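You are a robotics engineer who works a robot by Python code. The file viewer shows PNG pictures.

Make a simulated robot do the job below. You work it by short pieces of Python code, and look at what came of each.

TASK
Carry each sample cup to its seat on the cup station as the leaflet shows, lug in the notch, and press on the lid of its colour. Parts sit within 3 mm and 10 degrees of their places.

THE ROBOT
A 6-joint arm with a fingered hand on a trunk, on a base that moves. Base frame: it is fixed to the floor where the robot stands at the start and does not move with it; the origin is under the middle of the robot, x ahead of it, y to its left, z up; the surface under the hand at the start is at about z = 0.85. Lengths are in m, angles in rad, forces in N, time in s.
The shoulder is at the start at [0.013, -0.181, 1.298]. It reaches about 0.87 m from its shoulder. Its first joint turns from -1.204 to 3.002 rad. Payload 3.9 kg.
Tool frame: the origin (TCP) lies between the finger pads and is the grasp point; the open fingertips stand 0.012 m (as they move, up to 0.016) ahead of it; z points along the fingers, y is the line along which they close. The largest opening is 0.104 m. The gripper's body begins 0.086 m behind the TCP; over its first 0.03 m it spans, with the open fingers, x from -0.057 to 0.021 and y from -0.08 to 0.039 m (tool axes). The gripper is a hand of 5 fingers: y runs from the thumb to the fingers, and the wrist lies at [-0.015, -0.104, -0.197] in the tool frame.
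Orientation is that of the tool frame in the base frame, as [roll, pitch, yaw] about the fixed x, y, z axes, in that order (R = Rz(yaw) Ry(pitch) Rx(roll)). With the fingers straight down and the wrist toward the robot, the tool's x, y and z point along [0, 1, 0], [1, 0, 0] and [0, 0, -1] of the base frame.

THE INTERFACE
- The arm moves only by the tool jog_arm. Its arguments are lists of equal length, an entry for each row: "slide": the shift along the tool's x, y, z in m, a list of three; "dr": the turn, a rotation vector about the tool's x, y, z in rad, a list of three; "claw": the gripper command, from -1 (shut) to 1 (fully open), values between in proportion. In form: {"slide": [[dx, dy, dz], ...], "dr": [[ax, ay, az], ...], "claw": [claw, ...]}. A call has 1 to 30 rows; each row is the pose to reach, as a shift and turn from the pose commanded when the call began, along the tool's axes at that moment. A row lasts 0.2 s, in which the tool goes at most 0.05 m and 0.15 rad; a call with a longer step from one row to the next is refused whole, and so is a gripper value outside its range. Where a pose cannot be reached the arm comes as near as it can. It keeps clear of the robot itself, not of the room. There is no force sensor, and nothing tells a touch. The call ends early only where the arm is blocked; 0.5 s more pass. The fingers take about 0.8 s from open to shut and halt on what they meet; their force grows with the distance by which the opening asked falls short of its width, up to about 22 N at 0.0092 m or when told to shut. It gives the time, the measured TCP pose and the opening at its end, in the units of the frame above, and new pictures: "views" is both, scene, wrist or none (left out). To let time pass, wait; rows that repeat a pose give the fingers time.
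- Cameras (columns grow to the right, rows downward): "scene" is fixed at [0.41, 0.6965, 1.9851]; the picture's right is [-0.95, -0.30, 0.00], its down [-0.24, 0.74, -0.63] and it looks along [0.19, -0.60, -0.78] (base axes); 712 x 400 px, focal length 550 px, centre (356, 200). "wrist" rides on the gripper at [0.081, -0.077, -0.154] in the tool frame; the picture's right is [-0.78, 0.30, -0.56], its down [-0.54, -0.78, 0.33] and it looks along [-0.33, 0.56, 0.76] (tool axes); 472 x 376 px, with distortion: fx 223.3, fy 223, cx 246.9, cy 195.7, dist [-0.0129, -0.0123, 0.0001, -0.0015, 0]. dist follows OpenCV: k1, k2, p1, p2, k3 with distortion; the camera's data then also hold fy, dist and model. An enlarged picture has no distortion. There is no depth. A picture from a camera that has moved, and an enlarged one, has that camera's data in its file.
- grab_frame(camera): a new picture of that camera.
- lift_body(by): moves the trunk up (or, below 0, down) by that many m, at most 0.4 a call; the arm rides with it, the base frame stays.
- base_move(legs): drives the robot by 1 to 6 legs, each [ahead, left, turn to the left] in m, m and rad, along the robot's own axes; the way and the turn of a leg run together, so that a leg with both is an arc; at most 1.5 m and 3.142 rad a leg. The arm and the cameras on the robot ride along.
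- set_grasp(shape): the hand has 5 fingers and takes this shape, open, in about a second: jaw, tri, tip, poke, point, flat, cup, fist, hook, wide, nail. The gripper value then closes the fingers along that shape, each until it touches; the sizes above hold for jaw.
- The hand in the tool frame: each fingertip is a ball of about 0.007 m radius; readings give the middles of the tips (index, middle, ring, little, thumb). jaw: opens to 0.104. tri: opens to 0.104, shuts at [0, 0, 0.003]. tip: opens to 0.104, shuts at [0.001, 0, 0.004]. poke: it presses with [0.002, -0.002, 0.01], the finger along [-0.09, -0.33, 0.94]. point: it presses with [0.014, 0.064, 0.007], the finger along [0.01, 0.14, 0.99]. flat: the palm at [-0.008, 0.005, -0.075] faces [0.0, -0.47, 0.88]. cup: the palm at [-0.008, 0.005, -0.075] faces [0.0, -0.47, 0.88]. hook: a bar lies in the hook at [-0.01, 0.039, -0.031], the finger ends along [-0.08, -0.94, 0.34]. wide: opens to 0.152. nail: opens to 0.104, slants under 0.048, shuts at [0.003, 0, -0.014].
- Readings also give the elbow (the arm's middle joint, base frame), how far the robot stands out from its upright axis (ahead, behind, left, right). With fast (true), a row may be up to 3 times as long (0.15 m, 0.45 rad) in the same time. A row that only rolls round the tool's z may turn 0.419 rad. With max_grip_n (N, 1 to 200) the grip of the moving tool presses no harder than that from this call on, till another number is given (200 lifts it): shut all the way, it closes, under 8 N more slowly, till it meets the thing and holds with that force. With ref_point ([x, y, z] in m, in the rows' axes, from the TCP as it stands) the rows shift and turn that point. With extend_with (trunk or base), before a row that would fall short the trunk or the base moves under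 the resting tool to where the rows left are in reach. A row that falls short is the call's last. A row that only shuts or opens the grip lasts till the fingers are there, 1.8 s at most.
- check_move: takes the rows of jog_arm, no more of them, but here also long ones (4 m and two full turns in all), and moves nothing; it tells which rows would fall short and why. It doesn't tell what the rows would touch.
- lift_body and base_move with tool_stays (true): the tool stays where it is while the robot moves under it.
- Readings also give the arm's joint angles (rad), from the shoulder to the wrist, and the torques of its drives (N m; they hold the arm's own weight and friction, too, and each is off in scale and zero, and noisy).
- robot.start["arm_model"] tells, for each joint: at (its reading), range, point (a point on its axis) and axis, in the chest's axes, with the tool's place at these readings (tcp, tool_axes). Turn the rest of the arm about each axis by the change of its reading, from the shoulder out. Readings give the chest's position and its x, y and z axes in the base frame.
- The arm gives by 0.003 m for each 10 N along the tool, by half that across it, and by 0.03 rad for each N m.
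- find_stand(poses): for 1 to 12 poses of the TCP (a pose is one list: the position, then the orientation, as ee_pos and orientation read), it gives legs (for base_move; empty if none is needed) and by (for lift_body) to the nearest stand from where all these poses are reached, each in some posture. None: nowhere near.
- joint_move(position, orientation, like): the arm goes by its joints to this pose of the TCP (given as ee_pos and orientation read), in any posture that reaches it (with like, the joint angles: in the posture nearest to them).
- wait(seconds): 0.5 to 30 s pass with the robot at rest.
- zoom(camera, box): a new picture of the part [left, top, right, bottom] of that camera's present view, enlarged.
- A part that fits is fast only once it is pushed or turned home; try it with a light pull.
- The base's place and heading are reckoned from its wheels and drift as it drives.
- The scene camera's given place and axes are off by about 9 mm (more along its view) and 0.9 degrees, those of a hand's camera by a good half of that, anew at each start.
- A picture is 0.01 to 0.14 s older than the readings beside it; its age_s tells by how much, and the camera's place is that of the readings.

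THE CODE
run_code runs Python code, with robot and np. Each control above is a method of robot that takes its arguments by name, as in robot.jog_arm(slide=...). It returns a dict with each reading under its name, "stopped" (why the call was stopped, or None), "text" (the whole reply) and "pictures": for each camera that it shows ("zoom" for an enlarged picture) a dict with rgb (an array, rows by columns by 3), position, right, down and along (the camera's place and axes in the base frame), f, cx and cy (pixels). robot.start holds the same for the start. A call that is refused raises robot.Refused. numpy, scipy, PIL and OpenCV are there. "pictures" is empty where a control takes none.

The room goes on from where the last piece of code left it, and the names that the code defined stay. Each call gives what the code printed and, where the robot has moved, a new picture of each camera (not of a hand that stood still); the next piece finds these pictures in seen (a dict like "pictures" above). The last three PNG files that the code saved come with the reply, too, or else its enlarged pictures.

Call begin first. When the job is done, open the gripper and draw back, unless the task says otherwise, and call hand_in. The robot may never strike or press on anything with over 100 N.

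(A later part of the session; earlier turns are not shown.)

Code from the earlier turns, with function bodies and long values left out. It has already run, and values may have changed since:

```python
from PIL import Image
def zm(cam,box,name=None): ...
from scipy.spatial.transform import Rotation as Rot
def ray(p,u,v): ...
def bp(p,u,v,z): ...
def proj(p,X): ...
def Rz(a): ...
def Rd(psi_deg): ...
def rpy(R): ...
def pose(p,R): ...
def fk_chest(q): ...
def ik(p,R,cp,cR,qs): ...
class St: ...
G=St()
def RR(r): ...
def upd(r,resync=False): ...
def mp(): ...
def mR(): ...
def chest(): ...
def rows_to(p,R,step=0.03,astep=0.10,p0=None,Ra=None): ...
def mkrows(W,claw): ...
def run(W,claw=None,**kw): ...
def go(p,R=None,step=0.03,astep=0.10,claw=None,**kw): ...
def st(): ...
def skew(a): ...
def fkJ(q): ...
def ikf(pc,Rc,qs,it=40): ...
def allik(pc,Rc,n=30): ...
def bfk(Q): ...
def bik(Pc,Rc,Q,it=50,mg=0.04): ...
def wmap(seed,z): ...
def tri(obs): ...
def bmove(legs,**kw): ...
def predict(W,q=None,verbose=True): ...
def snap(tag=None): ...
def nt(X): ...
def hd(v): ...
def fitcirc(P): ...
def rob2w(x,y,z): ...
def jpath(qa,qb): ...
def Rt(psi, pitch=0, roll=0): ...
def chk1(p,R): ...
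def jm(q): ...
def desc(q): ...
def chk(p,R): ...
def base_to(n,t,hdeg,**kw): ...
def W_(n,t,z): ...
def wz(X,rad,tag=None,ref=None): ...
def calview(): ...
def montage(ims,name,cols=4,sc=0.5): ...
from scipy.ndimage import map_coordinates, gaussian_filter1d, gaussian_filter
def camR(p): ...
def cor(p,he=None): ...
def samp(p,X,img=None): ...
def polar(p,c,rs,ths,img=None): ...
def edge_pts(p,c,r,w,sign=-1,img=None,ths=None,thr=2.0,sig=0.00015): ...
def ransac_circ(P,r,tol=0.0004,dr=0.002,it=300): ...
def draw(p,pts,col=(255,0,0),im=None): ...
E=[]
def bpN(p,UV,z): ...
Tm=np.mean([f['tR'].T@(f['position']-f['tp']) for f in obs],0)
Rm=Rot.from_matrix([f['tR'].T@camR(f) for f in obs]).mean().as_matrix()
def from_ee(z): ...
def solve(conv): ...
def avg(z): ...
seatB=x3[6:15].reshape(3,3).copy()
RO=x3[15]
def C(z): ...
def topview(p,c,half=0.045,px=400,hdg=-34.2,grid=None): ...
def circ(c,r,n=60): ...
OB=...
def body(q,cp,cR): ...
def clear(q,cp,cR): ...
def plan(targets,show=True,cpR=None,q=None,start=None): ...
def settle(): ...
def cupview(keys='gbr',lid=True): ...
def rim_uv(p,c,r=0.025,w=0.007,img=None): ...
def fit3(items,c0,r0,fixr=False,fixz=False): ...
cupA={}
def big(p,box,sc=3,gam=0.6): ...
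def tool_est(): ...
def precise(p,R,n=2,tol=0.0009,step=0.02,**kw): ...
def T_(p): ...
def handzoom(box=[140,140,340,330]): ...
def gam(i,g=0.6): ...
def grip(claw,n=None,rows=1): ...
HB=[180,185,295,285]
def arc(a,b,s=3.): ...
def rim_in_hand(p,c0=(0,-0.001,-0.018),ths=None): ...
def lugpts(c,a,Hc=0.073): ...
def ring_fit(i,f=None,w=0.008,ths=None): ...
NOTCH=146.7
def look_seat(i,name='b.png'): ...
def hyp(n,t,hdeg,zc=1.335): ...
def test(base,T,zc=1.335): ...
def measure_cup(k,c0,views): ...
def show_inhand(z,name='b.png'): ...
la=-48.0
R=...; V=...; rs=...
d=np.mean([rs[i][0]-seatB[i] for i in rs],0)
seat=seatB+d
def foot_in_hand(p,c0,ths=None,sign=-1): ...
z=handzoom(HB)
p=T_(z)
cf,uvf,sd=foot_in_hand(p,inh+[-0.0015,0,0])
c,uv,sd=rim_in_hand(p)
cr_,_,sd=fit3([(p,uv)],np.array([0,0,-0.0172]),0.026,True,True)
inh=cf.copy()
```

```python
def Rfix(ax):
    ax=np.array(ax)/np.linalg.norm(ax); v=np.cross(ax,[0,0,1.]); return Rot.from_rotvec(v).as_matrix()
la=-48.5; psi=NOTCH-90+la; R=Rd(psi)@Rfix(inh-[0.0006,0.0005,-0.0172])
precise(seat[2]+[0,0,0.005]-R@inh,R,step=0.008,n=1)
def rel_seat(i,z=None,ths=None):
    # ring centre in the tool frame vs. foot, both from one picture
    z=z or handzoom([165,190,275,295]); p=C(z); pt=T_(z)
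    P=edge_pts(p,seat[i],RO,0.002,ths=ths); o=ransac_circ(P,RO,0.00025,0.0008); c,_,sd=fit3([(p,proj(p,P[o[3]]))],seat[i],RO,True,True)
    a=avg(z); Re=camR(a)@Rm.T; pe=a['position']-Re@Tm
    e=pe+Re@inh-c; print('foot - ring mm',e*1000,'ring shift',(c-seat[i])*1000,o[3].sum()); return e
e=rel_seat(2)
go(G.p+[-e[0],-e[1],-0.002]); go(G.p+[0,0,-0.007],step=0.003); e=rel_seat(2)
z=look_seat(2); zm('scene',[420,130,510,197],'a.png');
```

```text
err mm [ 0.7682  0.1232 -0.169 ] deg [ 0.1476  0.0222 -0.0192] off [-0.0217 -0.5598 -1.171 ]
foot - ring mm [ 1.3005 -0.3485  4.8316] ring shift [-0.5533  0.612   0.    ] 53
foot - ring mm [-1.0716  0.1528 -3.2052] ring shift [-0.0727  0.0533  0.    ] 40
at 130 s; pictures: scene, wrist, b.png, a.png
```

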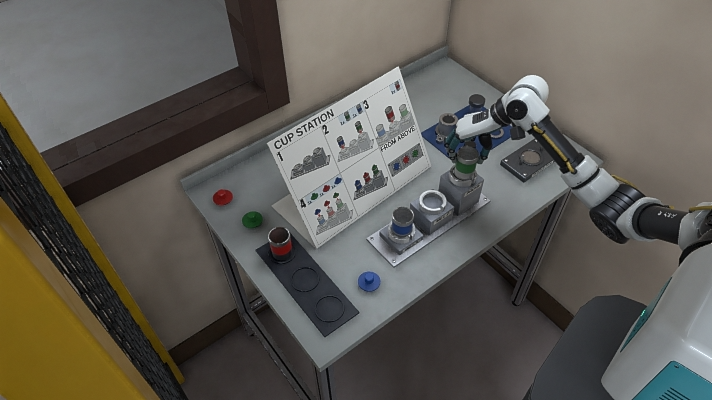

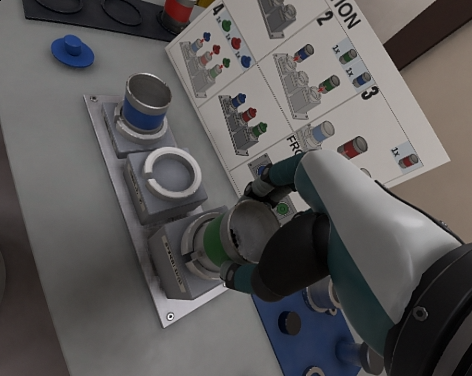

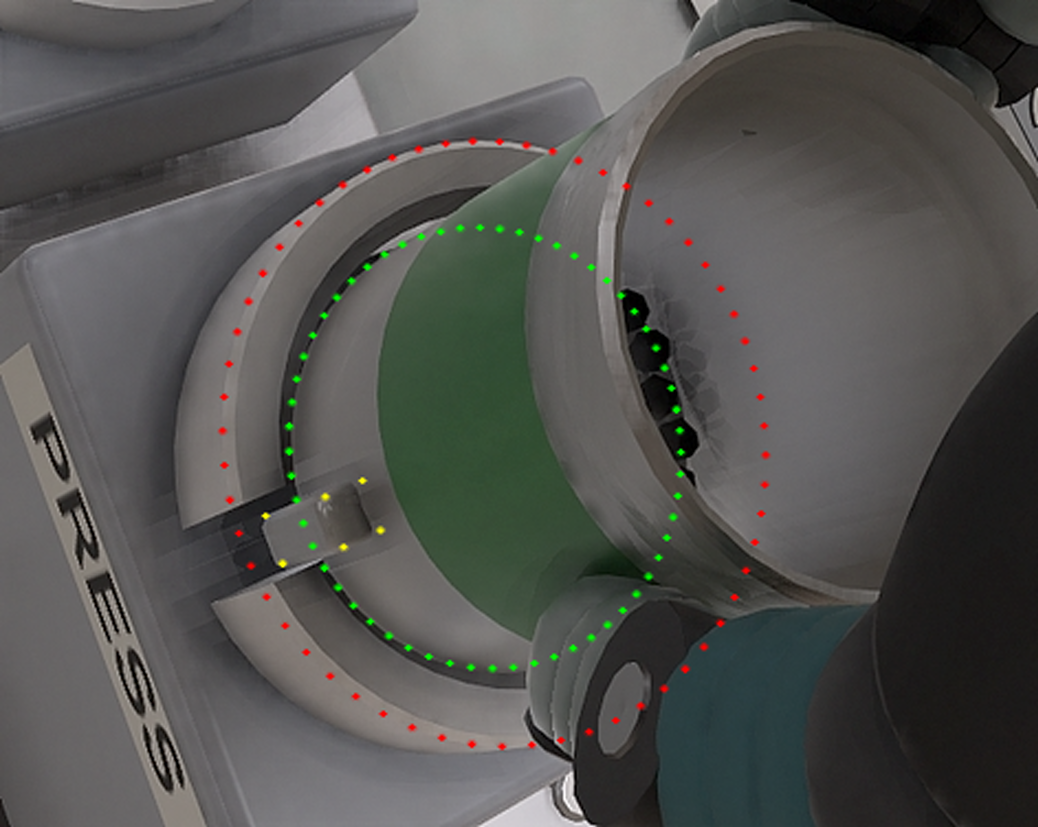

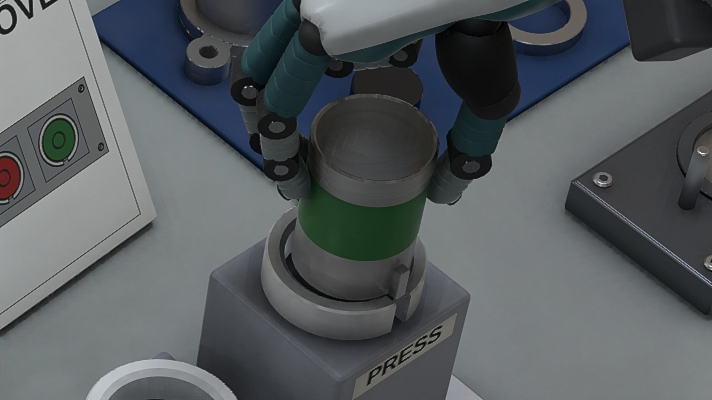

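```python
go(G.p+[0.0007,0,-0.002],Rz(np.radians(-1))@G.R); go(G.p+[0,0,-0.005],step=0.0025); e=rel_seat(2); z1=handzoom(HB); print(G.r['joint torques'])
go(G.p+[0,0,-0.0172-e[2]-0.001],step=0.002); e=rel_seat(2); z2=handzoom(HB); print(G.r['joint torques'])
go(G.p+[0,0,-0.002],step=0.001); e=rel_seat(2); z3=handzoom(HB); print(G.r['joint torques'])
montage([gam(z['rgb']) for z in (z1,z2,z3)],'c.png',3,1); zm('scene',[420,130,510,197],'a.png');
```

```text
foot - ring mm [ 0.4671 -0.29   -9.6942] ring shift [-0.1588  1.4855  0.    ] 42
[15.54, 6.79, 0.84, 7.5, -0.41, 0.71, 0.07]
foot - ring mm [  0.9322   0.4606 -19.9042] ring shift [-1.3415  0.3496  0.    ] 36
[13.46, 7.05, 0.89, 6.37, -0.42, 0.17, 0.09]
foot - ring mm [  1.1154   0.0699 -20.4063] ring shift [-1.4084  0.4258  0.    ] 37
[12.56, 5.84, 0.82, 5.87, -0.53, 0.1, 0.06]
at 134 s; pictures: scene, wrist, c.png, a.png
```

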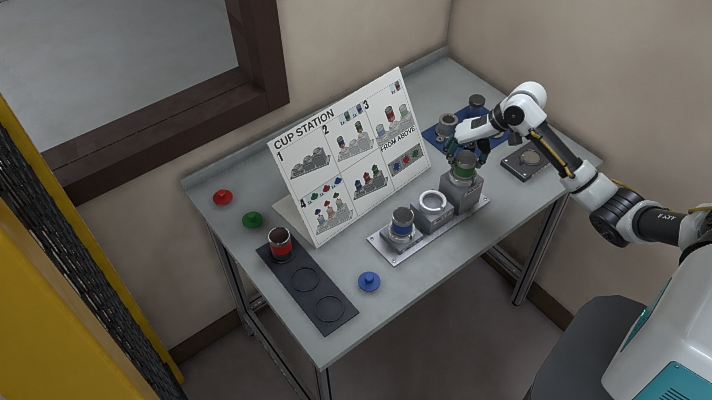

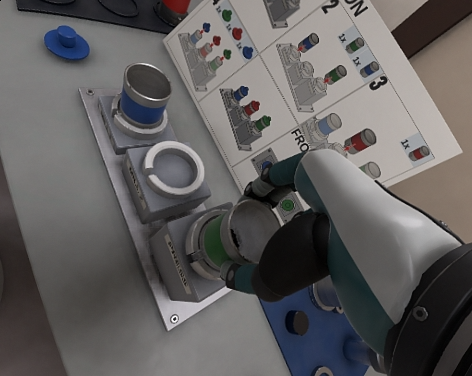

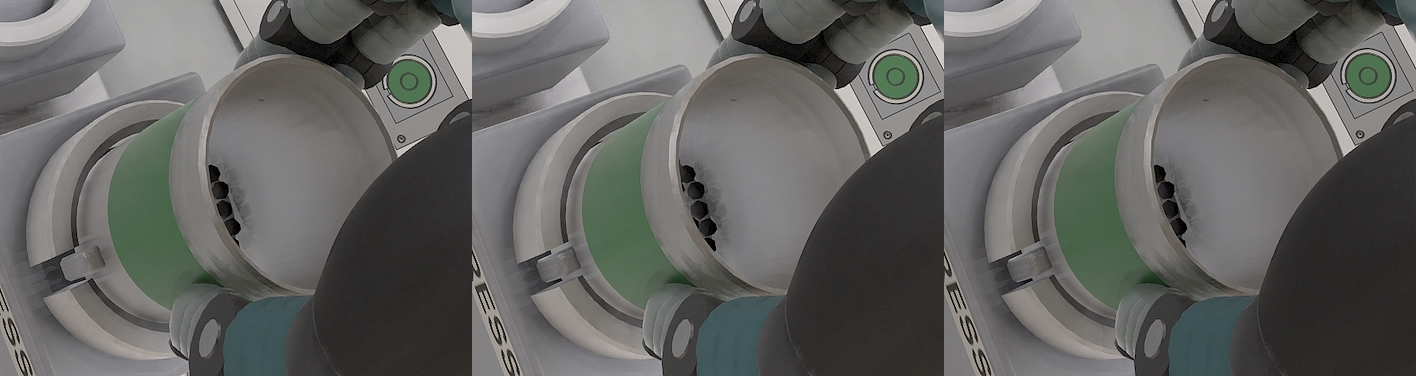

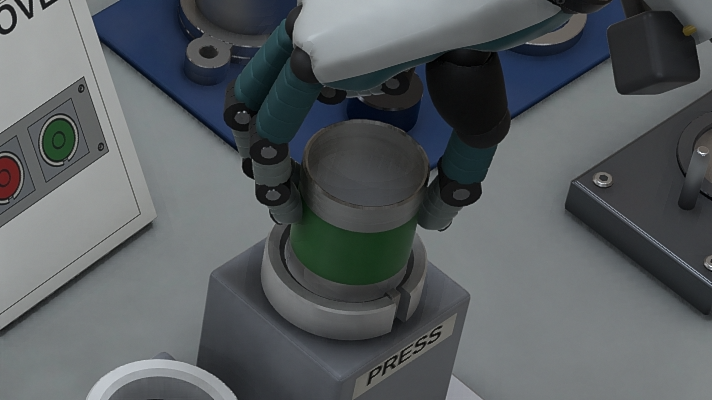

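```python
go(G.p+[0,0,0.002]); grip(0.1); grip(0.45)
go(G.p+[0,0,0.04],step=0.01); go(G.p+[0,0,0.05],step=0.025); settle()
zm('scene',[375,135,500,255],'a.png')
OB['seats'][2]=(0.542,0.038,1.025)
cr=cupA['r'].copy(); cr[2]=0.927
for b in [(0.0,0.27,10),(0.03,0.28,10),(0.03,0.28,16),(0.06,0.29,16)]:
  for ps in (35,50):
    test(b,[(cr+[0,0,0.12],Rd(ps)),(cr+[0,0,-0.018],Rd(ps))])
for b in [(-0.07,0.26,-10),(-0.03,0.27,-10),(-0.03,0.27,0)]:
  for ps in (-63,-48):
    test(b,[(seat[1]+[0,0,0.14],Rd(ps)),(seat[1]+[0,0,0.035],Rd(ps))])
```

```text
width 0.0581 [[0.0101, 0.0358, 0.0038], [-0.0088, 0.0362, 0.0033], [-0.0248, -0.0062, -0.057], [-0.0353, -0.0089, -0.063], [-0.0017, -0.0372, 0.0033]]
width 0.0751 [[0.0087, 0.0446, 0.0038], [-0.0097, 0.0453, 0.0047], [-0.0256, -0.0063, -0.0558], [-0.0362, -0.0083, -0.0627], [0.0001, -0.0458, 0.0029]]
(0.0, 0.27, 10) ikerr 0.0000 jointmargin 0.56 sv 0.042 q [ 0.87  0.23  0.    0.72  0.56 -1.08 -0.71] [(0.018, 'or', 'knuck'), (0.021, 'leaflet', 'hand'), (0.094, 'table', 'knuck')]
(0.0, 0.27, 10) ikerr 0.0161 jointmargin 0.32 sv 0.004 q [ 1.07  0.26  0.    0.36  0.7  -1.1  -1.12] [(0.02, 'or', 'knuck'), (0.023, 'leaflet', 'hand'), (0.096, 'table', 'knuck')]
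(0.03, 0.28, 10) ikerr 0.0001 jointmargin 0.49 sv 0.073 q [ 0.69  0.23  0.    1.03  0.54 -1.18 -0.6 ] [(0.018, 'or', 'knuck'), (0.021, 'leaflet', 'hand'), (0.094, 'table', 'knuck')]
(0.03, 0.28, 10) ikerr 0.0000 jointmargin 0.43 sv 0.050 q [ 0.8   0.26  0.    0.84  0.69 -1.25 -0.93] [(0.018, 'or', 'knuck'), (0.019, 'leaflet', 'hand'), (0.094, 'table', 'knuck')]
(0.03, 0.28, 16) ikerr 0.0000 jointmargin 0.49 sv 0.081 q [ 0.57  0.37  0.    1.17  0.62 -1.19 -0.5 ] [(0.018, 'or', 'knuck'), (0.021, 'leaflet', 'hand'), (0.094, 'table', 'knuck')]
(0.03, 0.28, 16) ikerr 0.0002 jointmargin 0.44 sv 0.063 q [ 0.67  0.4   0.    1.02  0.78 -1.27 -0.83] [(0.018, 'or', 'knuck'), (0.019, 'leaflet', 'hand'), (0.094, 'table', 'knuck')]
(0.06, 0.29, 16) ikerr 0.0000 jointmargin 0.45 sv 0.089 q [ 0.45  0.37  0.    1.36  0.61 -1.23 -0.42] [(0.018, 'or', 'knuck'), (0.021, 'leaflet', 'hand'), (0.08, 'o0', 'elbow')]
(0.06, 0.29, 16) ikerr 0.0001 jointmargin 0.41 sv 0.081 q [ 0.52  0.41  0.    1.25  0.79 -1.31 -0.73] [(0.018, 'or', 'knuck'), (0.019, 'leaflet', 'hand'), (0.083, 'o0', 'elbow')]
(-0.07, 0.26, -10) ikerr 0.0002 jointmargin 0.17 sv 0.092 q [ 0.36  0.15  0.    1.62 -0.35 -1.57  0.83] [(-0.003, 'o2', 'knuck'), (0.068, 'o1', 'knuck'), (0.093, 'o0', 'hand')]
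(-0.07, 0.26, -10) ikerr 0.0000 jointmargin 0.22 sv 0.082 q [ 0.31  0.22  0.    1.71 -0.16 -1.5   0.62] [(0.0, 'o2', 'knuck'), (0.068, 'o1', 'knuck'), (0.094, 'o0', 'knuck')]
(-0.03, 0.27, -10) ikerr 0.0002 jointmargin 0.09 sv 0.080 q [ 0.25  0.15  0.    1.79 -0.35 -1.63  0.82] [(-0.003, 'o2', 'knuck'), (0.068, 'o1', 'knuck'), (0.093, 'o0', 'hand')]
(-0.03, 0.27, -10) ikerr 0.0000 jointmargin 0.14 sv 0.068 q [ 0.19  0.24  0.    1.87 -0.15 -1.55  0.64] [(0.0, 'o2', 'knuck'), (0.068, 'o1', 'knuck'), (0.094, 'o0', 'knuck')]
(-0.03, 0.27, 0) ikerr 0.0105 jointmargin 0.03 sv 0.044 q [ 0.04  0.47  0.    1.95 -0.11 -1.71  1.12] [(-0.003, 'o2', 'knuck'), (0.068, 'o1', 'knuck'), (0.093, 'o0', 'hand')]
(-0.03, 0.27, 0) ikerr 0.0000 jointmargin 0.20 sv 0.027 q [-0.06  0.61  0.    2.03  0.08 -1.56  1.02] [(0.0, 'o2', 'knuck'), (0.068, 'o1', 'knuck'), (0.094, 'o0', 'knuck')]
at 139 s; pictures: scene, wrist, a.png
```

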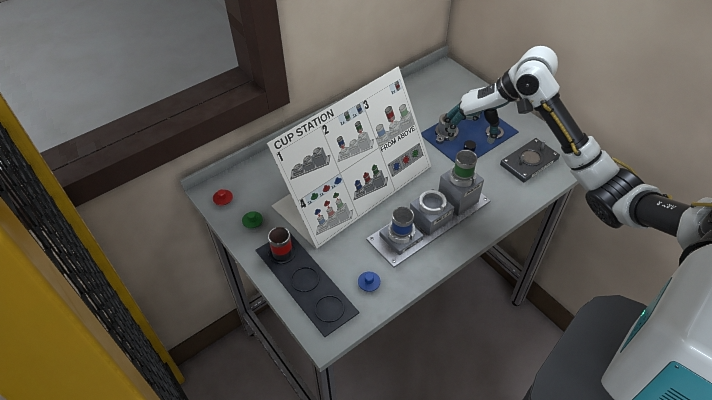

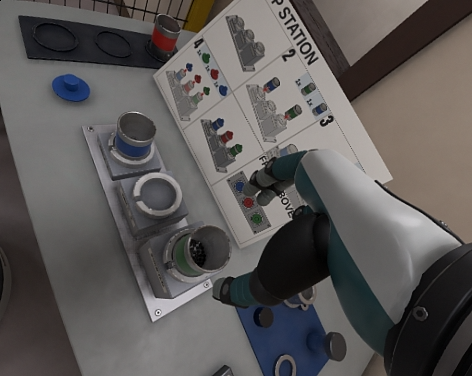

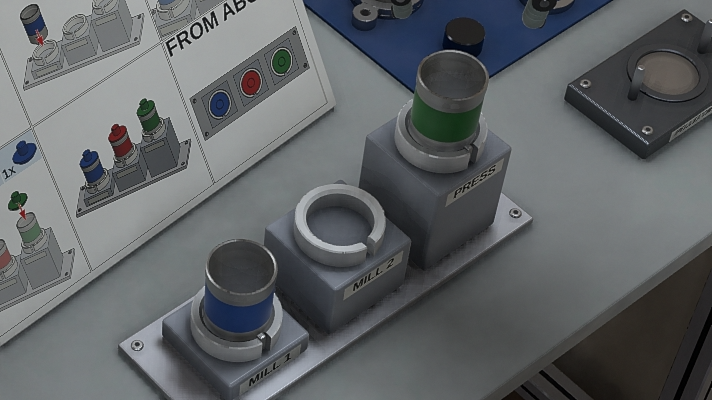

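```python
go(G.p+[0,0,0.01],Rd(5))
bmove([[0,0,0.655]]); base_to(0.04,0.28,16); print(nt(mp()))
V=[(cr+W_(-0.01,-0.02,0.12),Rd(65)),(cr+[0,0.0,0.06],Rd(50))]
if plan(V):
    cr2,zs,it=measure_cup('r',cr,V)
    montage([gam(topview(C(z),np.r_[fitcirc(bpN(p,uv,cr2[2]))[0],0.872],0.04,500,hdg=244+180)) for z,(p,uv) in zip(zs,it)]+[gam(draw(p,bpN(p,uv,.927))) for p,uv in it],'a.png',2,1)
```

```text
t 142.1 p [0.7107 0.0729 1.104 ] err mm [0. 0. 0.] rot err deg [0. 0. 0.] w 0.0756 q [0.651, 0.527, 0.0, 1.686, 0.81, -1.705, -0.286] chest [0.0623, 0.2421, 1.3355] base [0.0868, 0.2505, 0.282]
t 144.0 p [0.8151 0.0335 1.1031] err mm [0. 0. 0.] rot err deg [0. 0. 0.] w 0.0756 q [0.651, 0.527, 0.0, 1.688, 0.812, -1.705, -0.286] chest [0.1665, 0.2025, 1.3343] base [0.1929, 0.2154, 0.281]
[0.6553 0.4858 1.1031]
ikerr 0.0000 jointmargin 0.32 sv 0.074 q [ 0.64  0.46  0.    1.3   0.8  -1.46 -0.66] [(0.053, 'leaflet', 'hand'), (0.096, 'or', 'knuck'), (0.104, 'o0', 'elbow')]
[0.684  0.5013 0.927 ] [-1.8422  2.5022  0.    ] 0.2380313833840781 [array([ 0.2, -0.1]), array([-0.3,  0.1])]
at 146 s; pictures: scene, wrist, a.png
```

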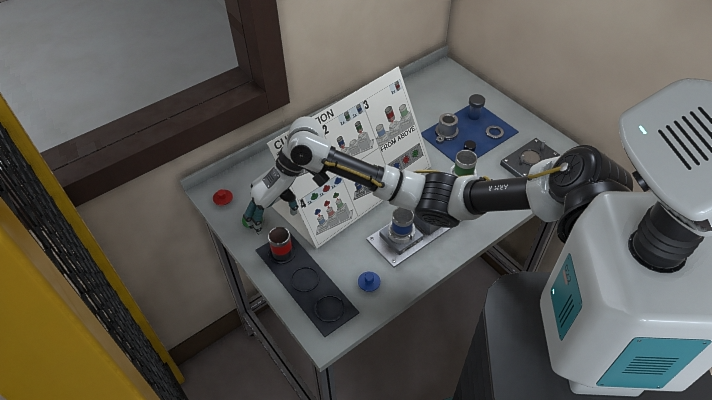

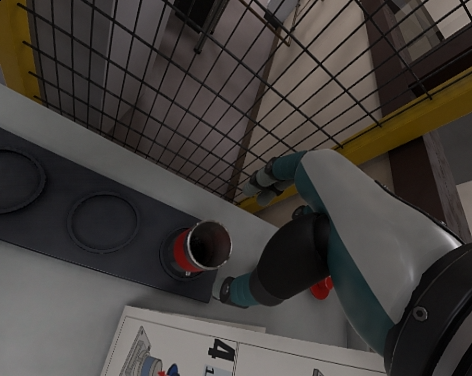

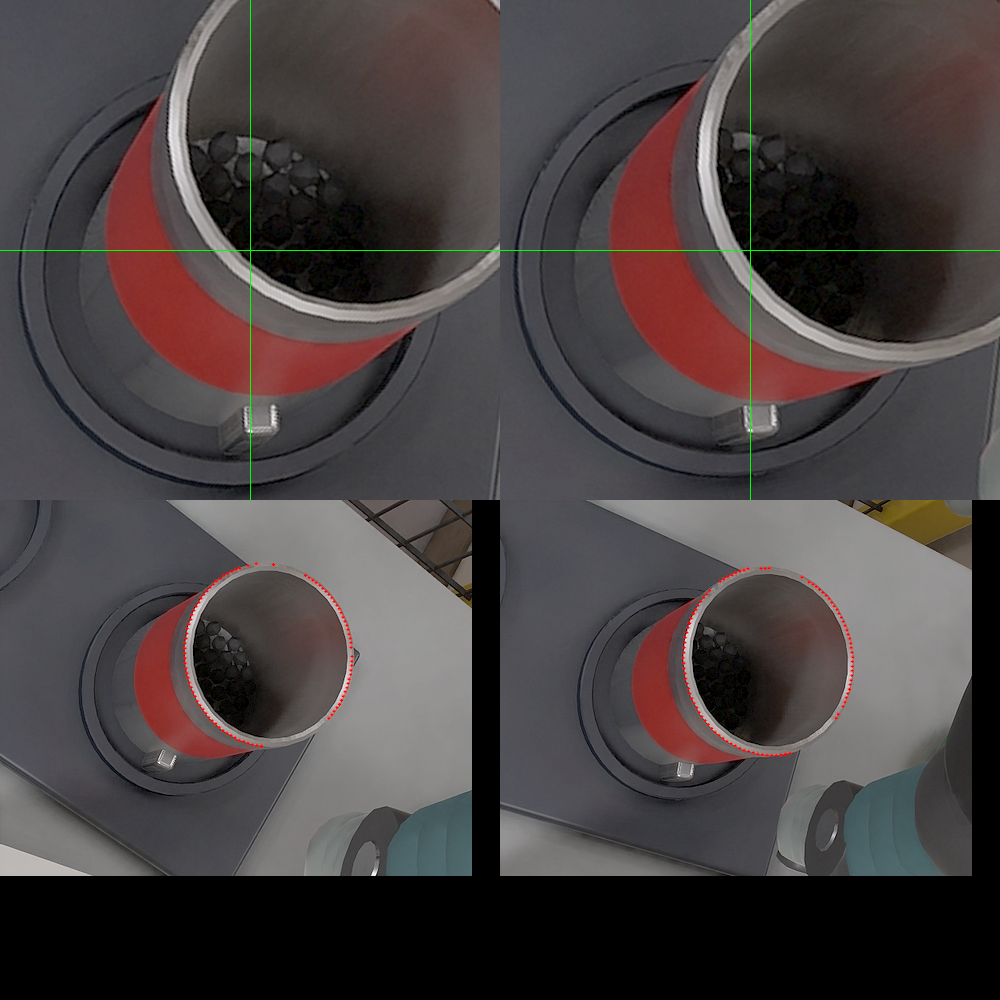

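```python
f=snap(); p=C(f); bl=bp(p,125,305,0.852); print('BL',nt(bl))
tdir=np.array([np.cos(np.radians(56.7)),np.sin(np.radians(56.7)),0])
for u,v in [(200,319),(300,338),(385,355)]:
    o,d=ray(p,u,v); X=o+d*((bl-o)@tdir)/(d@tdir); print(nt(X))
for ps in (45,55,62): plan([(cr2+[0,0,0.06],Rd(ps)),(cr2+[0,0,-0.018],Rd(ps))])
zm('scene',[235,110,395,270],'a.png');
```

```text
BL [0.6417 0.4264 0.852 ]
[ 2.0788  0.449  -2.1152]
[0.3707 0.4222 1.3582]
[0.3886 0.4225 1.2513]
ikerr 0.0000 jointmargin 0.57 sv 0.076 q [ 0.58  0.4   0.    1.17  0.74 -1.26 -0.68] [(0.018, 'or', 'knuck'), (0.022, 'leaflet', 'hand'), (0.094, 'table', 'knuck')]
ikerr 0.0000 jointmargin 0.52 sv 0.065 q [ 0.65  0.41  0.    1.06  0.83 -1.32 -0.9 ] [(0.017, 'leaflet', 'wrist'), (0.018, 'or', 'knuck'), (0.094, 'table', 'knuck')]
ikerr 0.0000 jointmargin 0.47 sv 0.055 q [ 0.71  0.41  0.    0.96  0.87 -1.37 -1.05] [(0.01, 'leaflet', 'wrist'), (0.018, 'or', 'knuck'), (0.094, 'table', 'knuck')]
at 146 s; pictures: a.png
```

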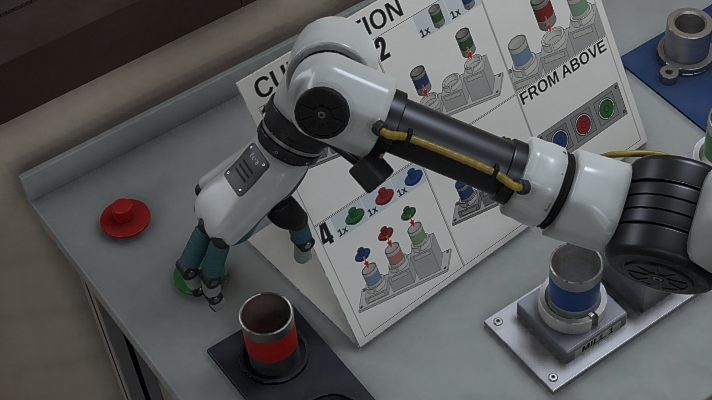

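```python
G.off=np.zeros(3); R=Rd(46)
precise([cr2[0],cr2[1],0.945],R,claw=0.42,n=1)
leaf0=zm('scene',[260,130,340,250])
zm('scene',[235,130,395,270],'a.png'); print(G.r['width'])
```

```text
err mm [ 0.3519 -0.5883  1.0366] deg [-0.1671  0.0388 -0.1156] off [ 0.6057 -0.6458 -1.3423]
0.0742
at 148 s; pictures: scene, wrist, a.png
```

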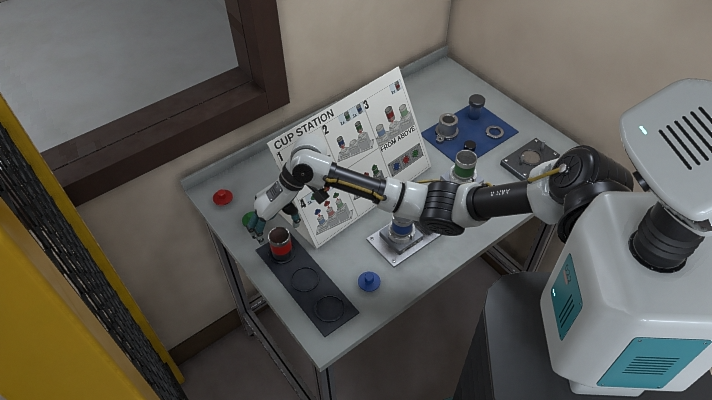

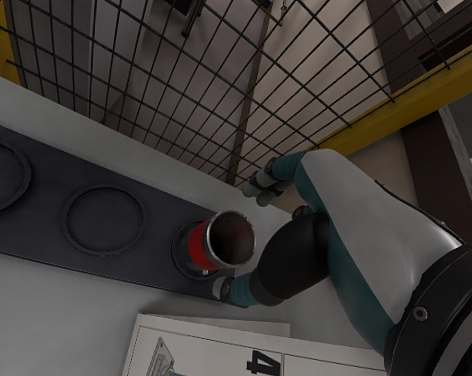

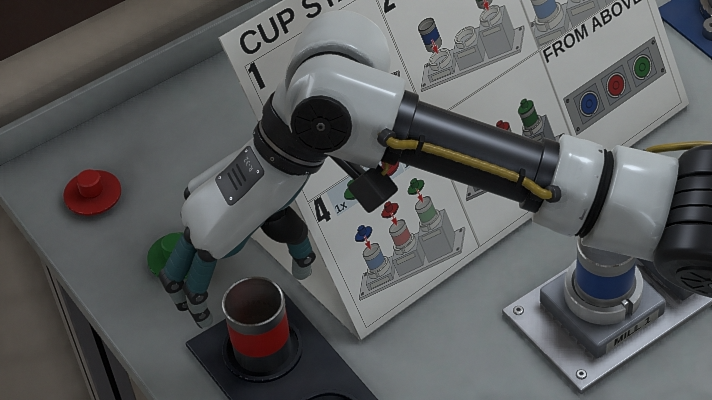

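```python
precise([cr2[0],cr2[1],0.909],R,step=0.008,n=1)
z0=handzoom(HB); c,uv,sd=rim_in_hand(T_(z0)); c_,_,_=fit3([(T_(z0),uv)],np.array([0,0,-0.018]),0.026,True,True); print(c,c_,sd)
if np.hypot(c_[0],c_[1])<0.002:
    run([(G.p,G.R)],0.15); grip(-1,18); settle()
    pe,Re,_=tool_est(); z1=handzoom(HB); print('expected',Re.T@(cr2-pe))
    montage([gam(z0['rgb']),gam(z1['rgb'])],'c.png',2,1.5)
zm('scene',[235,130,395,270],'a.png');
```

```text
err mm [0.3477 0.7374 0.7151] deg [-0.1292 -0.0532 -0.1288] off [-0.3244  0.1622 -0.2778]
[-0.0004  0.0017 -0.016 ] [ 0.0004  0.0003 -0.018 ] 0.10104705841177225
width 0.0416 [[0.0086, 0.0279, 0.0043], [-0.0091, 0.0277, 0.0038], [-0.0255, -0.0069, -0.0604], [-0.036, -0.0077, -0.0669], [0.0004, -0.0313, 0.0034]]
expected [-0.0002 -0.0004 -0.0178]
at 153 s; pictures: scene, wrist, c.png, a.png
```

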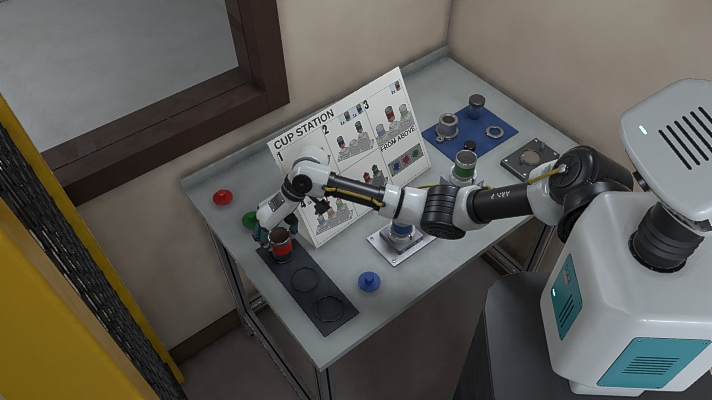

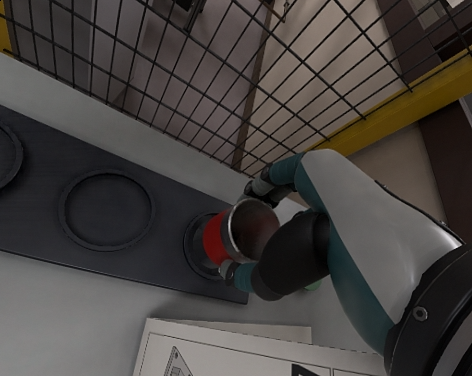

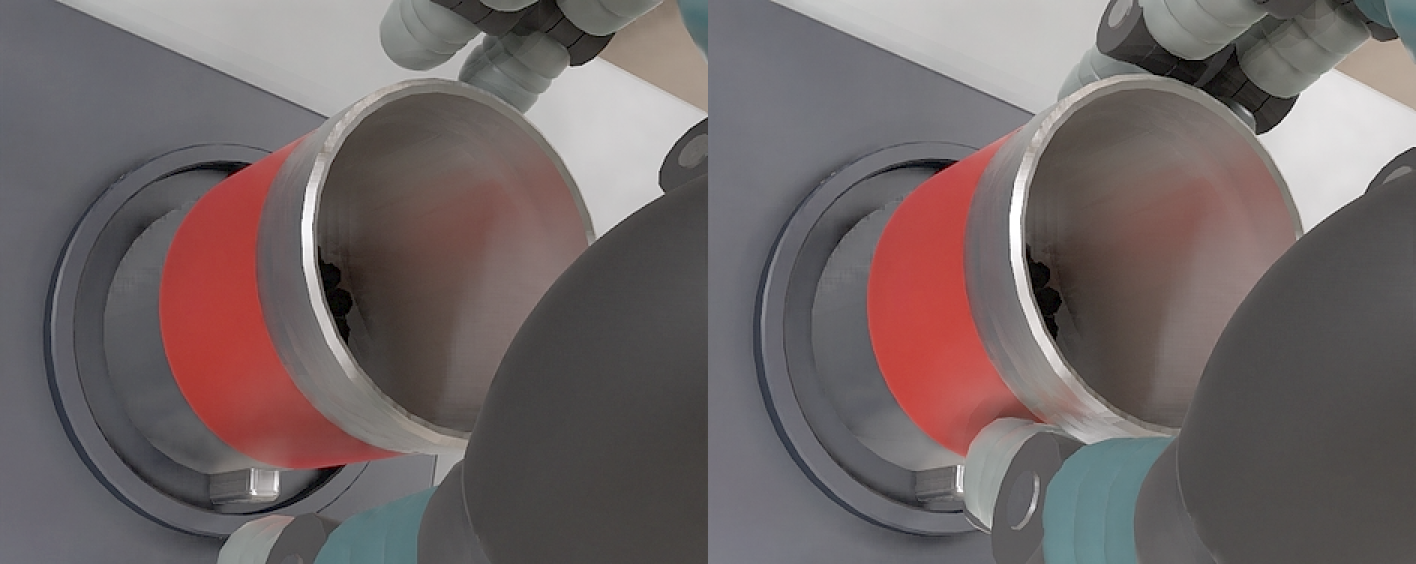

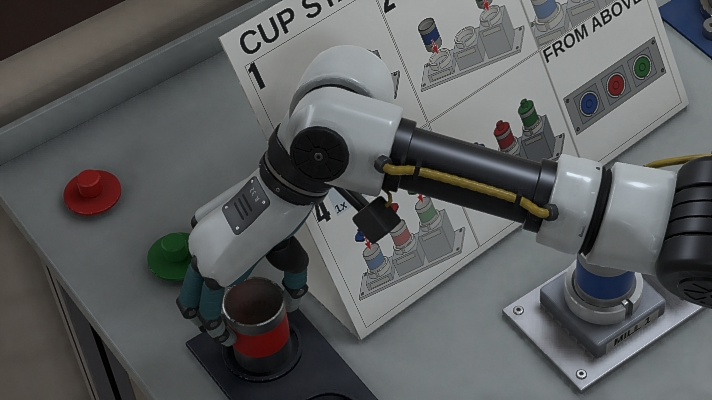

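```python
la=hd(Re.T@np.array([np.cos(np.radians(247.7)),np.sin(np.radians(247.7)),0])); print(la)
inh=np.array([0.0,0.0,0.0542]); OB['cups']={}
go(G.p+[0,0,0.015],step=0.005); go(G.p+[0,0,0.10],step=0.02)
V=[(W_(0.62,0.48,1.105),Rd(0))]
if plan(V):
    go(*V[0],step=0.02,astep=0.07)
    base_to(-0.07,0.26,16); print(nt(mp()))
    bmove([[0,0,-0.50]]); print(nt(mp()))
    psi=NOTCH-90+la; R=Rd(psi); print(psi)
    V=[(seat[1]+[0,0,0.165],R)]
    if plan(V):
        go(*V[0],step=0.02,astep=0.07); settle()
        r1=ring_fit(1); print(nt(r1[0]),(r1[0]-seatB[1])*1000,r1[3:]); Image.fromarray(r1[2]).save('a.png')
        z=handzoom(HB); show_inhand(z)
```

```text
-111.82087785430177
ikerr 0.0000 jointmargin 0.18 sv 0.075 q [ 0.55  0.26  0.    1.9   0.1  -1.82  0.27] [(0.081, 'leaflet', 'knuck'), (0.096, 'o0', 'elbow'), (0.129, 'o1', 'elbow')]
t 161.0 p [0.6768 0.0859 1.1067] err mm [0. 0. 0.] rot err deg [0. 0. 0.] w 0.0414 q [0.562, 0.244, 0.0, 1.902, 0.075, -1.836, 0.267] chest [0.0592, 0.2409, 1.3352] base [0.0833, 0.2526, 0.285]
[0.5114 0.4514 1.1067]
t 162.9 p [ 0.5282 -0.1757  1.1056] err mm [0. 0. 0.] rot err deg [0. 0. 0.] w 0.0414 q [0.564, 0.243, 0.0, 1.902, 0.073, -1.836, 0.267] chest [0.0579, 0.2539, 1.3352] base [0.085, 0.2499, -0.213]
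[0.5356 0.1515 1.1056]
-55.12087785430178
ikerr 0.0000 jointmargin 0.16 sv 0.078 q [ 0.6   0.14  0.    1.77 -0.29 -1.84  0.55] [(0.111, 'o2', 'knuck'), (0.198, 'o1', 'knuck'), (0.2, 'o0', 'knuck')]
[0.5389 0.1435 0.9331] [2.2083 6.6879 0.    ] (np.float64(0.0332803023637219), np.int64(43))
at 165 s; pictures: scene, wrist, a.png, b.png
```

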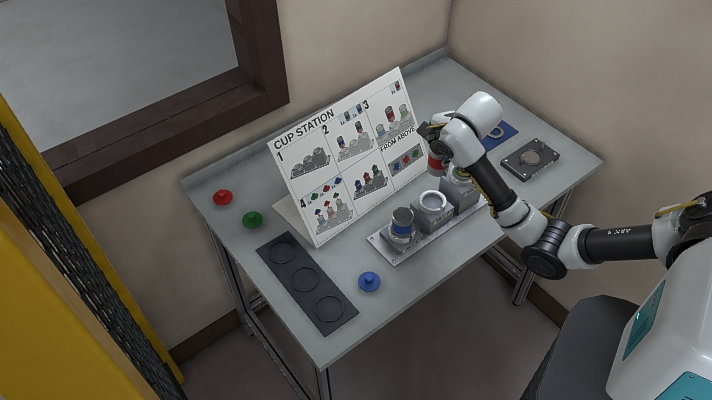

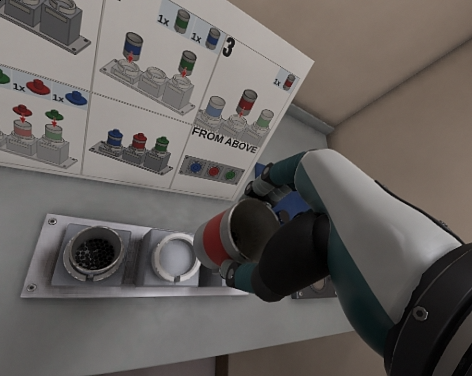

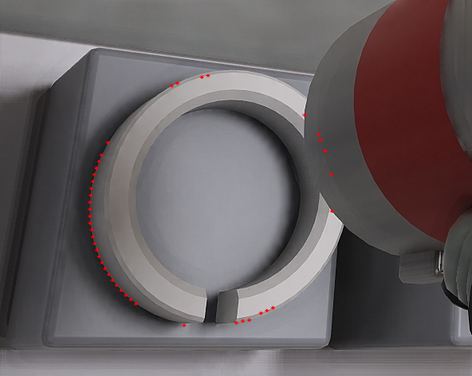

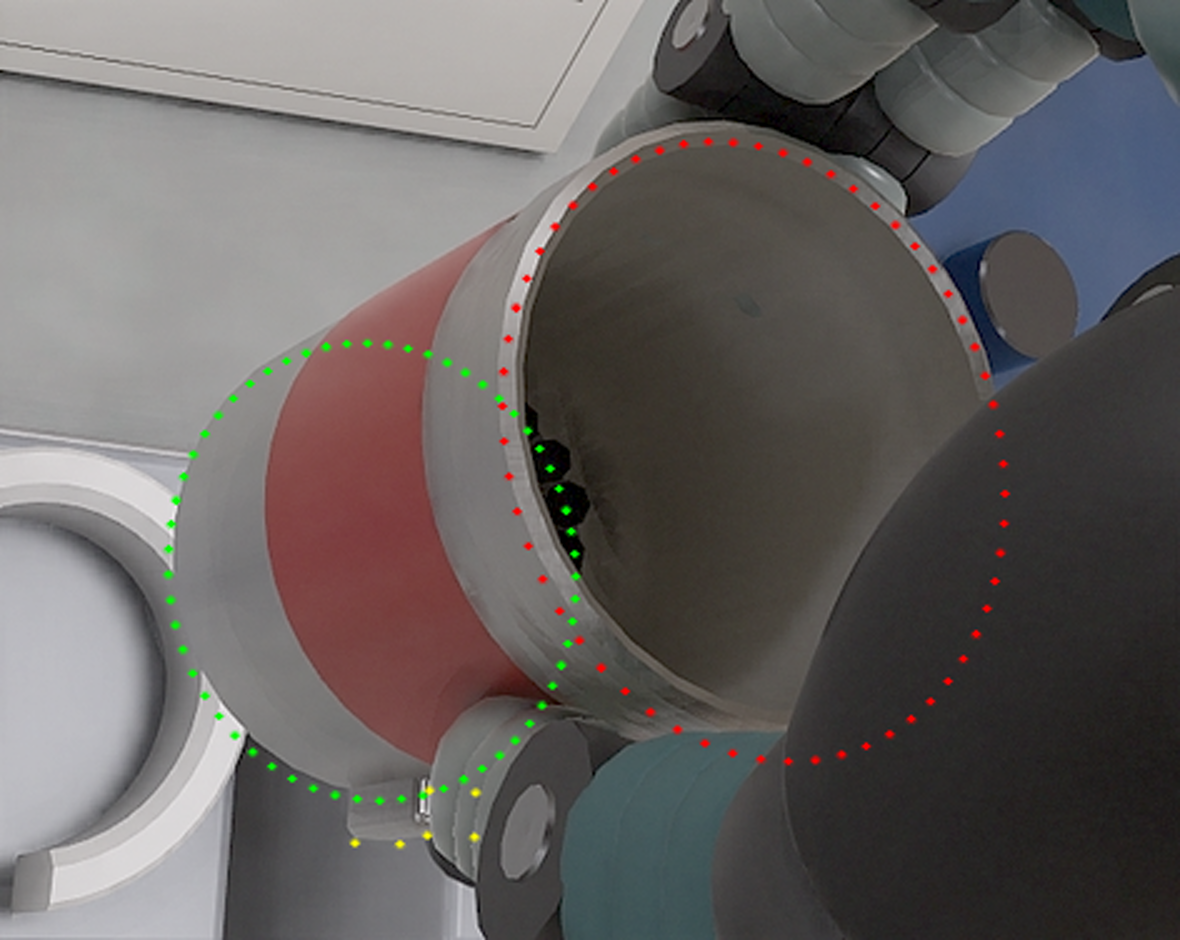

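```python
def circ_score(p,c0,specs,rng_=0.006,stp=0.0003,ths=None,img=None,cap=6.):
    # specs: (radius, dz, sign) ; robust sum of radial gradients
    g=gaussian_filter(p['rgb'].astype(float).mean(2) if img is None else img,0.8)
    ths=np.radians(np.arange(0,360,4.)) if ths is None else ths
    e=np.c_[np.cos(ths),np.sin(ths),0*ths]; c0=np.array(c0,float)
    for R_,s_ in ((rng_,stp),(stp*1.5,stp/5)):
        gx=np.arange(-R_,R_+1e-9,s_); D=np.array([[x,y,0] for x in gx for y in gx])+c0; sc=np.zeros(len(D))
        for r,dz,sg in specs:
            a=samp(p,D[:,None]+e*(r+0.0002)+[0,0,dz],g); b=samp(p,D[:,None]+e*(r-0.0002)+[0,0,dz],g); d=np.nan_to_num(a-b)
            d=np.abs(d) if sg==0 else sg*d; sc+=np.tanh(d/cap).mean(1)
        c0=D[np.argmax(sc)]
    return c0,sc.max()
RS=[(RO,0,-1),(0.0285,0,0),(0.0259,-0.0028,0)]
def ring2(i,z=None,rng_=0.006):
    if z is None:
        f=snap(); z=wz(seat[i],0.045,i,f)
    p=C(z); c,s=circ_score(p,seat[i],RS,rng_)
    return c,s,draw(p,circ(c,0.0285),(255,255,0),draw(p,circ(c,RO)))
for vi,i,zz,uv in E[:6]: print(vi,i,(ring2(i,zz)[0]-seatB[i])*1000)
c,s,im=ring2(1); print((c-seatB[1])*1000,s); Image.fromarray(im).save('a.png')
z=handzoom(HB); p=T_(z)
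cf,s=circ_score(p,inh,[(0.0248,0,0)],0.003,ths=arc(-100,40,2)); print('foot',cf,s)
c2,uv,sd=rim_in_hand(p); cr_,_,sd=fit3([(p,uv)],np.array([0,0,-0.0178]),0.026,True,True); print('rim',c2,cr_,sd)
inh=cf.copy(); show_inhand(z)
```

```text
0 0 [0.1756 0.0605 0.    ]
0 1 [-0.2444  0.0605  0.    ]
0 2 [-0.3044 -0.2995  0.    ]
1 0 [-0.3644 -0.2395  0.    ]
1 1 [-0.5444 -0.4795  0.    ]
2 1 [-0.3644  0.0005  0.    ]
[1.3756 2.7005 0.    ] 2.034777531706398
foot [0.0002 0.001  0.0542] 0.8916146092107201
rim [ 0.0015  0.0008 -0.0191] [ 0.001   0.0017 -0.0178] 0.16427480348899456
at 165 s; pictures: a.png, b.png
```

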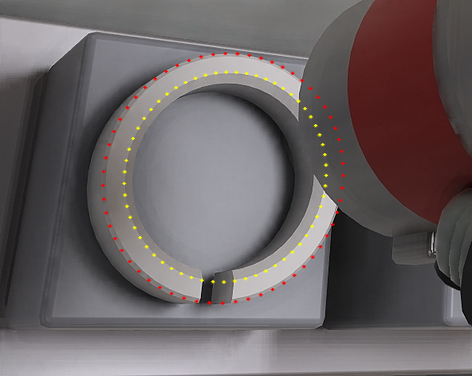

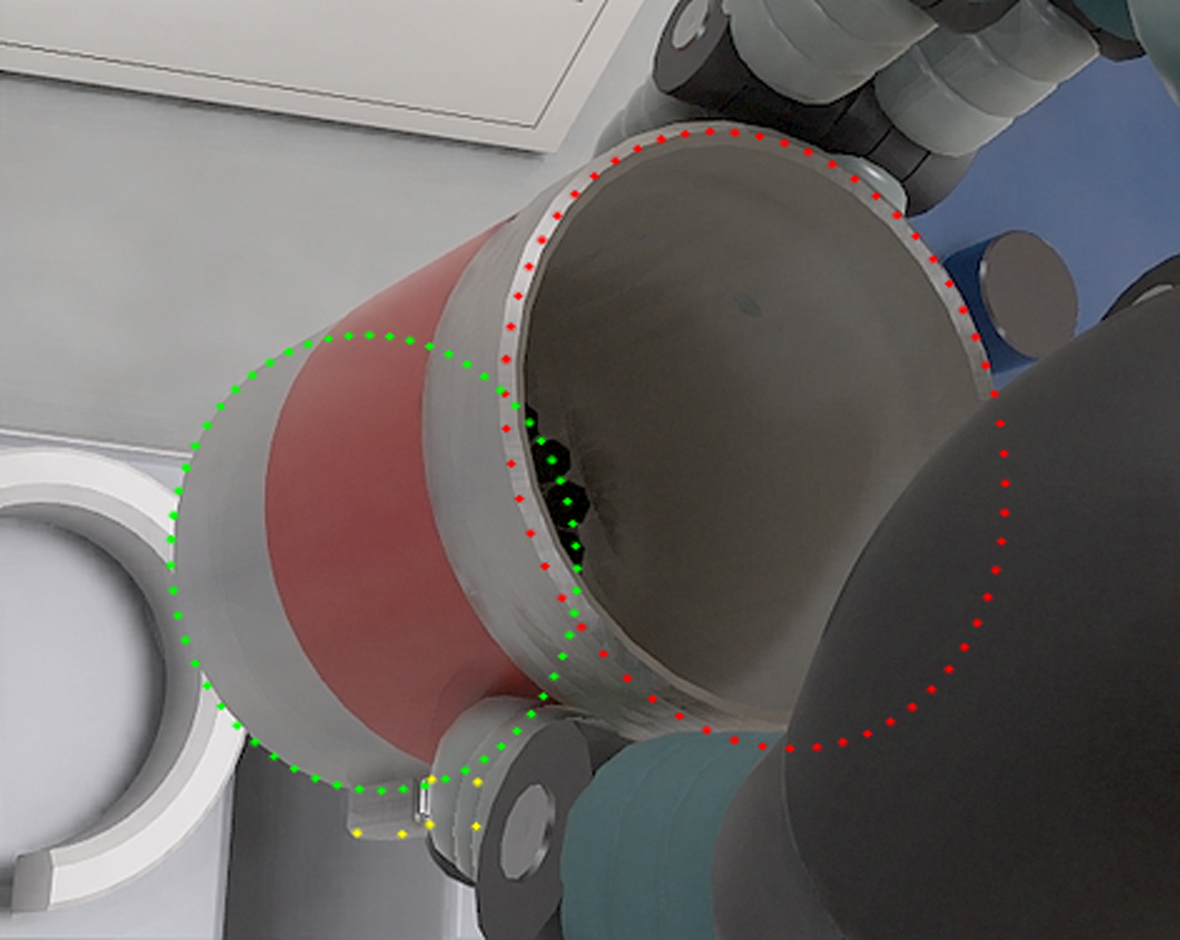

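```python
seat=seatB+(c-seatB[1]); la=-111; R=Rd(NOTCH-90+la)@Rfix(inh-[0.0007,0.0012,-0.0178]); G.off=np.zeros(3)
go(seat[1]+[0,0,0.06]-R@inh,R,step=0.015)
f=snap(); z=wz(seat[1],0.045,1,f); c,s,im=ring2(1,z); print((c-seat[1])*1000,s); tv_=gam(topview(C(z),c,hdg=NOTCH+180),.8)
precise(seat[1]+[0,0,0.02]-R@inh,R,step=0.01,n=1)
Image.fromarray(tv_).save('c.png')
z=look_seat(1); zm('scene',[380,130,520,240],'a.png');
```

```text
[ 1.05 -0.75  0.  ] 1.1831422238625304
err mm [-0.5913 -0.5085  0.0594] deg [ 0.0884 -0.016  -0.0373] off [-0.3677 -0.7239  0.3602]
at 169 s; pictures: scene, wrist, c.png, b.png, a.png
```

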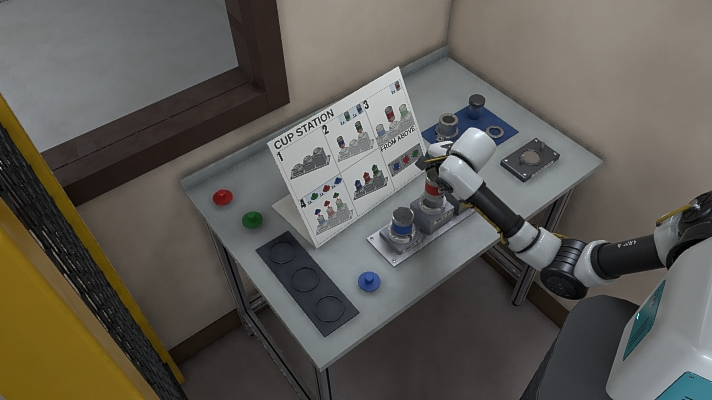

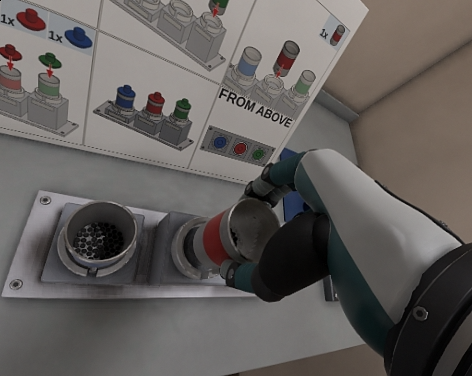

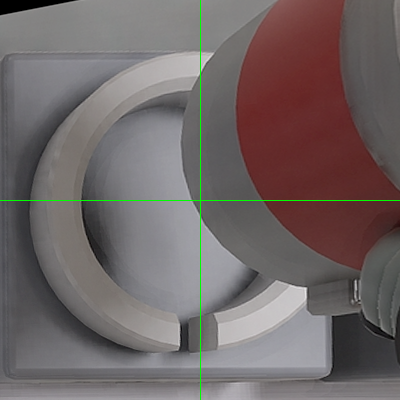

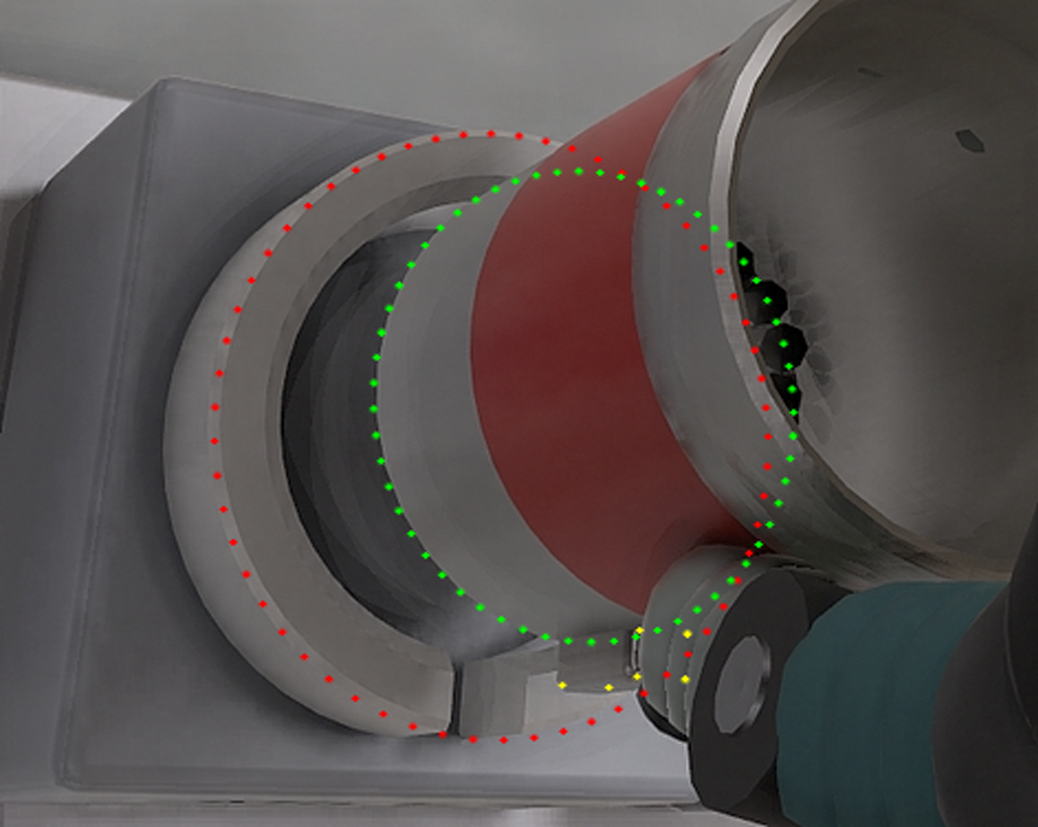

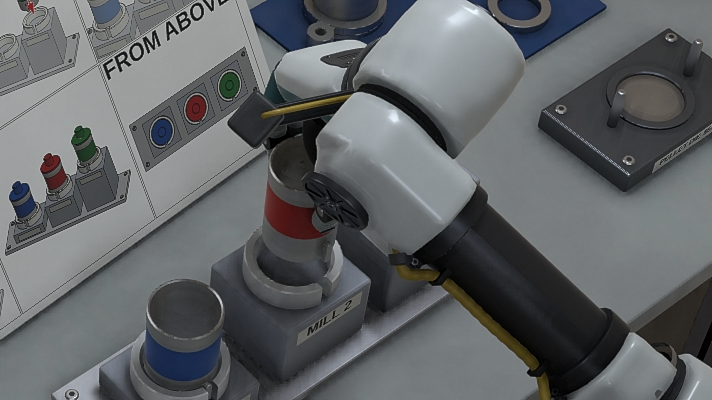

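```python
def rel_seat(i,z=None):
    z=z or handzoom([165,190,275,295]); p=C(z); pt=T_(z)
    c,s=circ_score(p,seat[i],RS,0.0025,ths=np.radians(np.arange(-75,65,2.)+hd(p['position']-seat[i])))
    a=avg(z); Re=camR(a)@Rm.T; pe=a['position']-Re@Tm
    e=pe+Re@inh-c; print('foot - ring mm',e*1000,'ring shift',(c-seat[i])*1000,round(s,2),G.r['joint torques']); return e
e=rel_seat(1)
go(G.p+[0,0,-0.014],step=0.005); e=rel_seat(1)
go(G.p+[-0.7*e[0],-0.7*e[1],-0.003]); e=rel_seat(1)
z=look_seat(1); zm('scene',[395,165,485,232],'a.png');
```

```text
foot - ring mm [-1.2866 -0.0556 20.0589] ring shift [ 0.71 -0.37  0.  ] 1.64 [13.76, 2.08, 1.1, 7.42, -1.23, 0.55, 0.05]
foot - ring mm [-0.9186  0.0494  6.7538] ring shift [0.59 0.05 0.  ] 1.94 [13.89, 1.87, 0.62, 7.33, -1.41, 0.7, 0.01]
foot - ring mm [-0.4137 -0.0109  4.7031] ring shift [ 1.31 -0.97  0.  ] 2.01 [14.03, 2.33, 0.6, 7.02, -1.33, 0.74, 0.1]
at 170 s; pictures: scene, wrist, b.png, a.png
```

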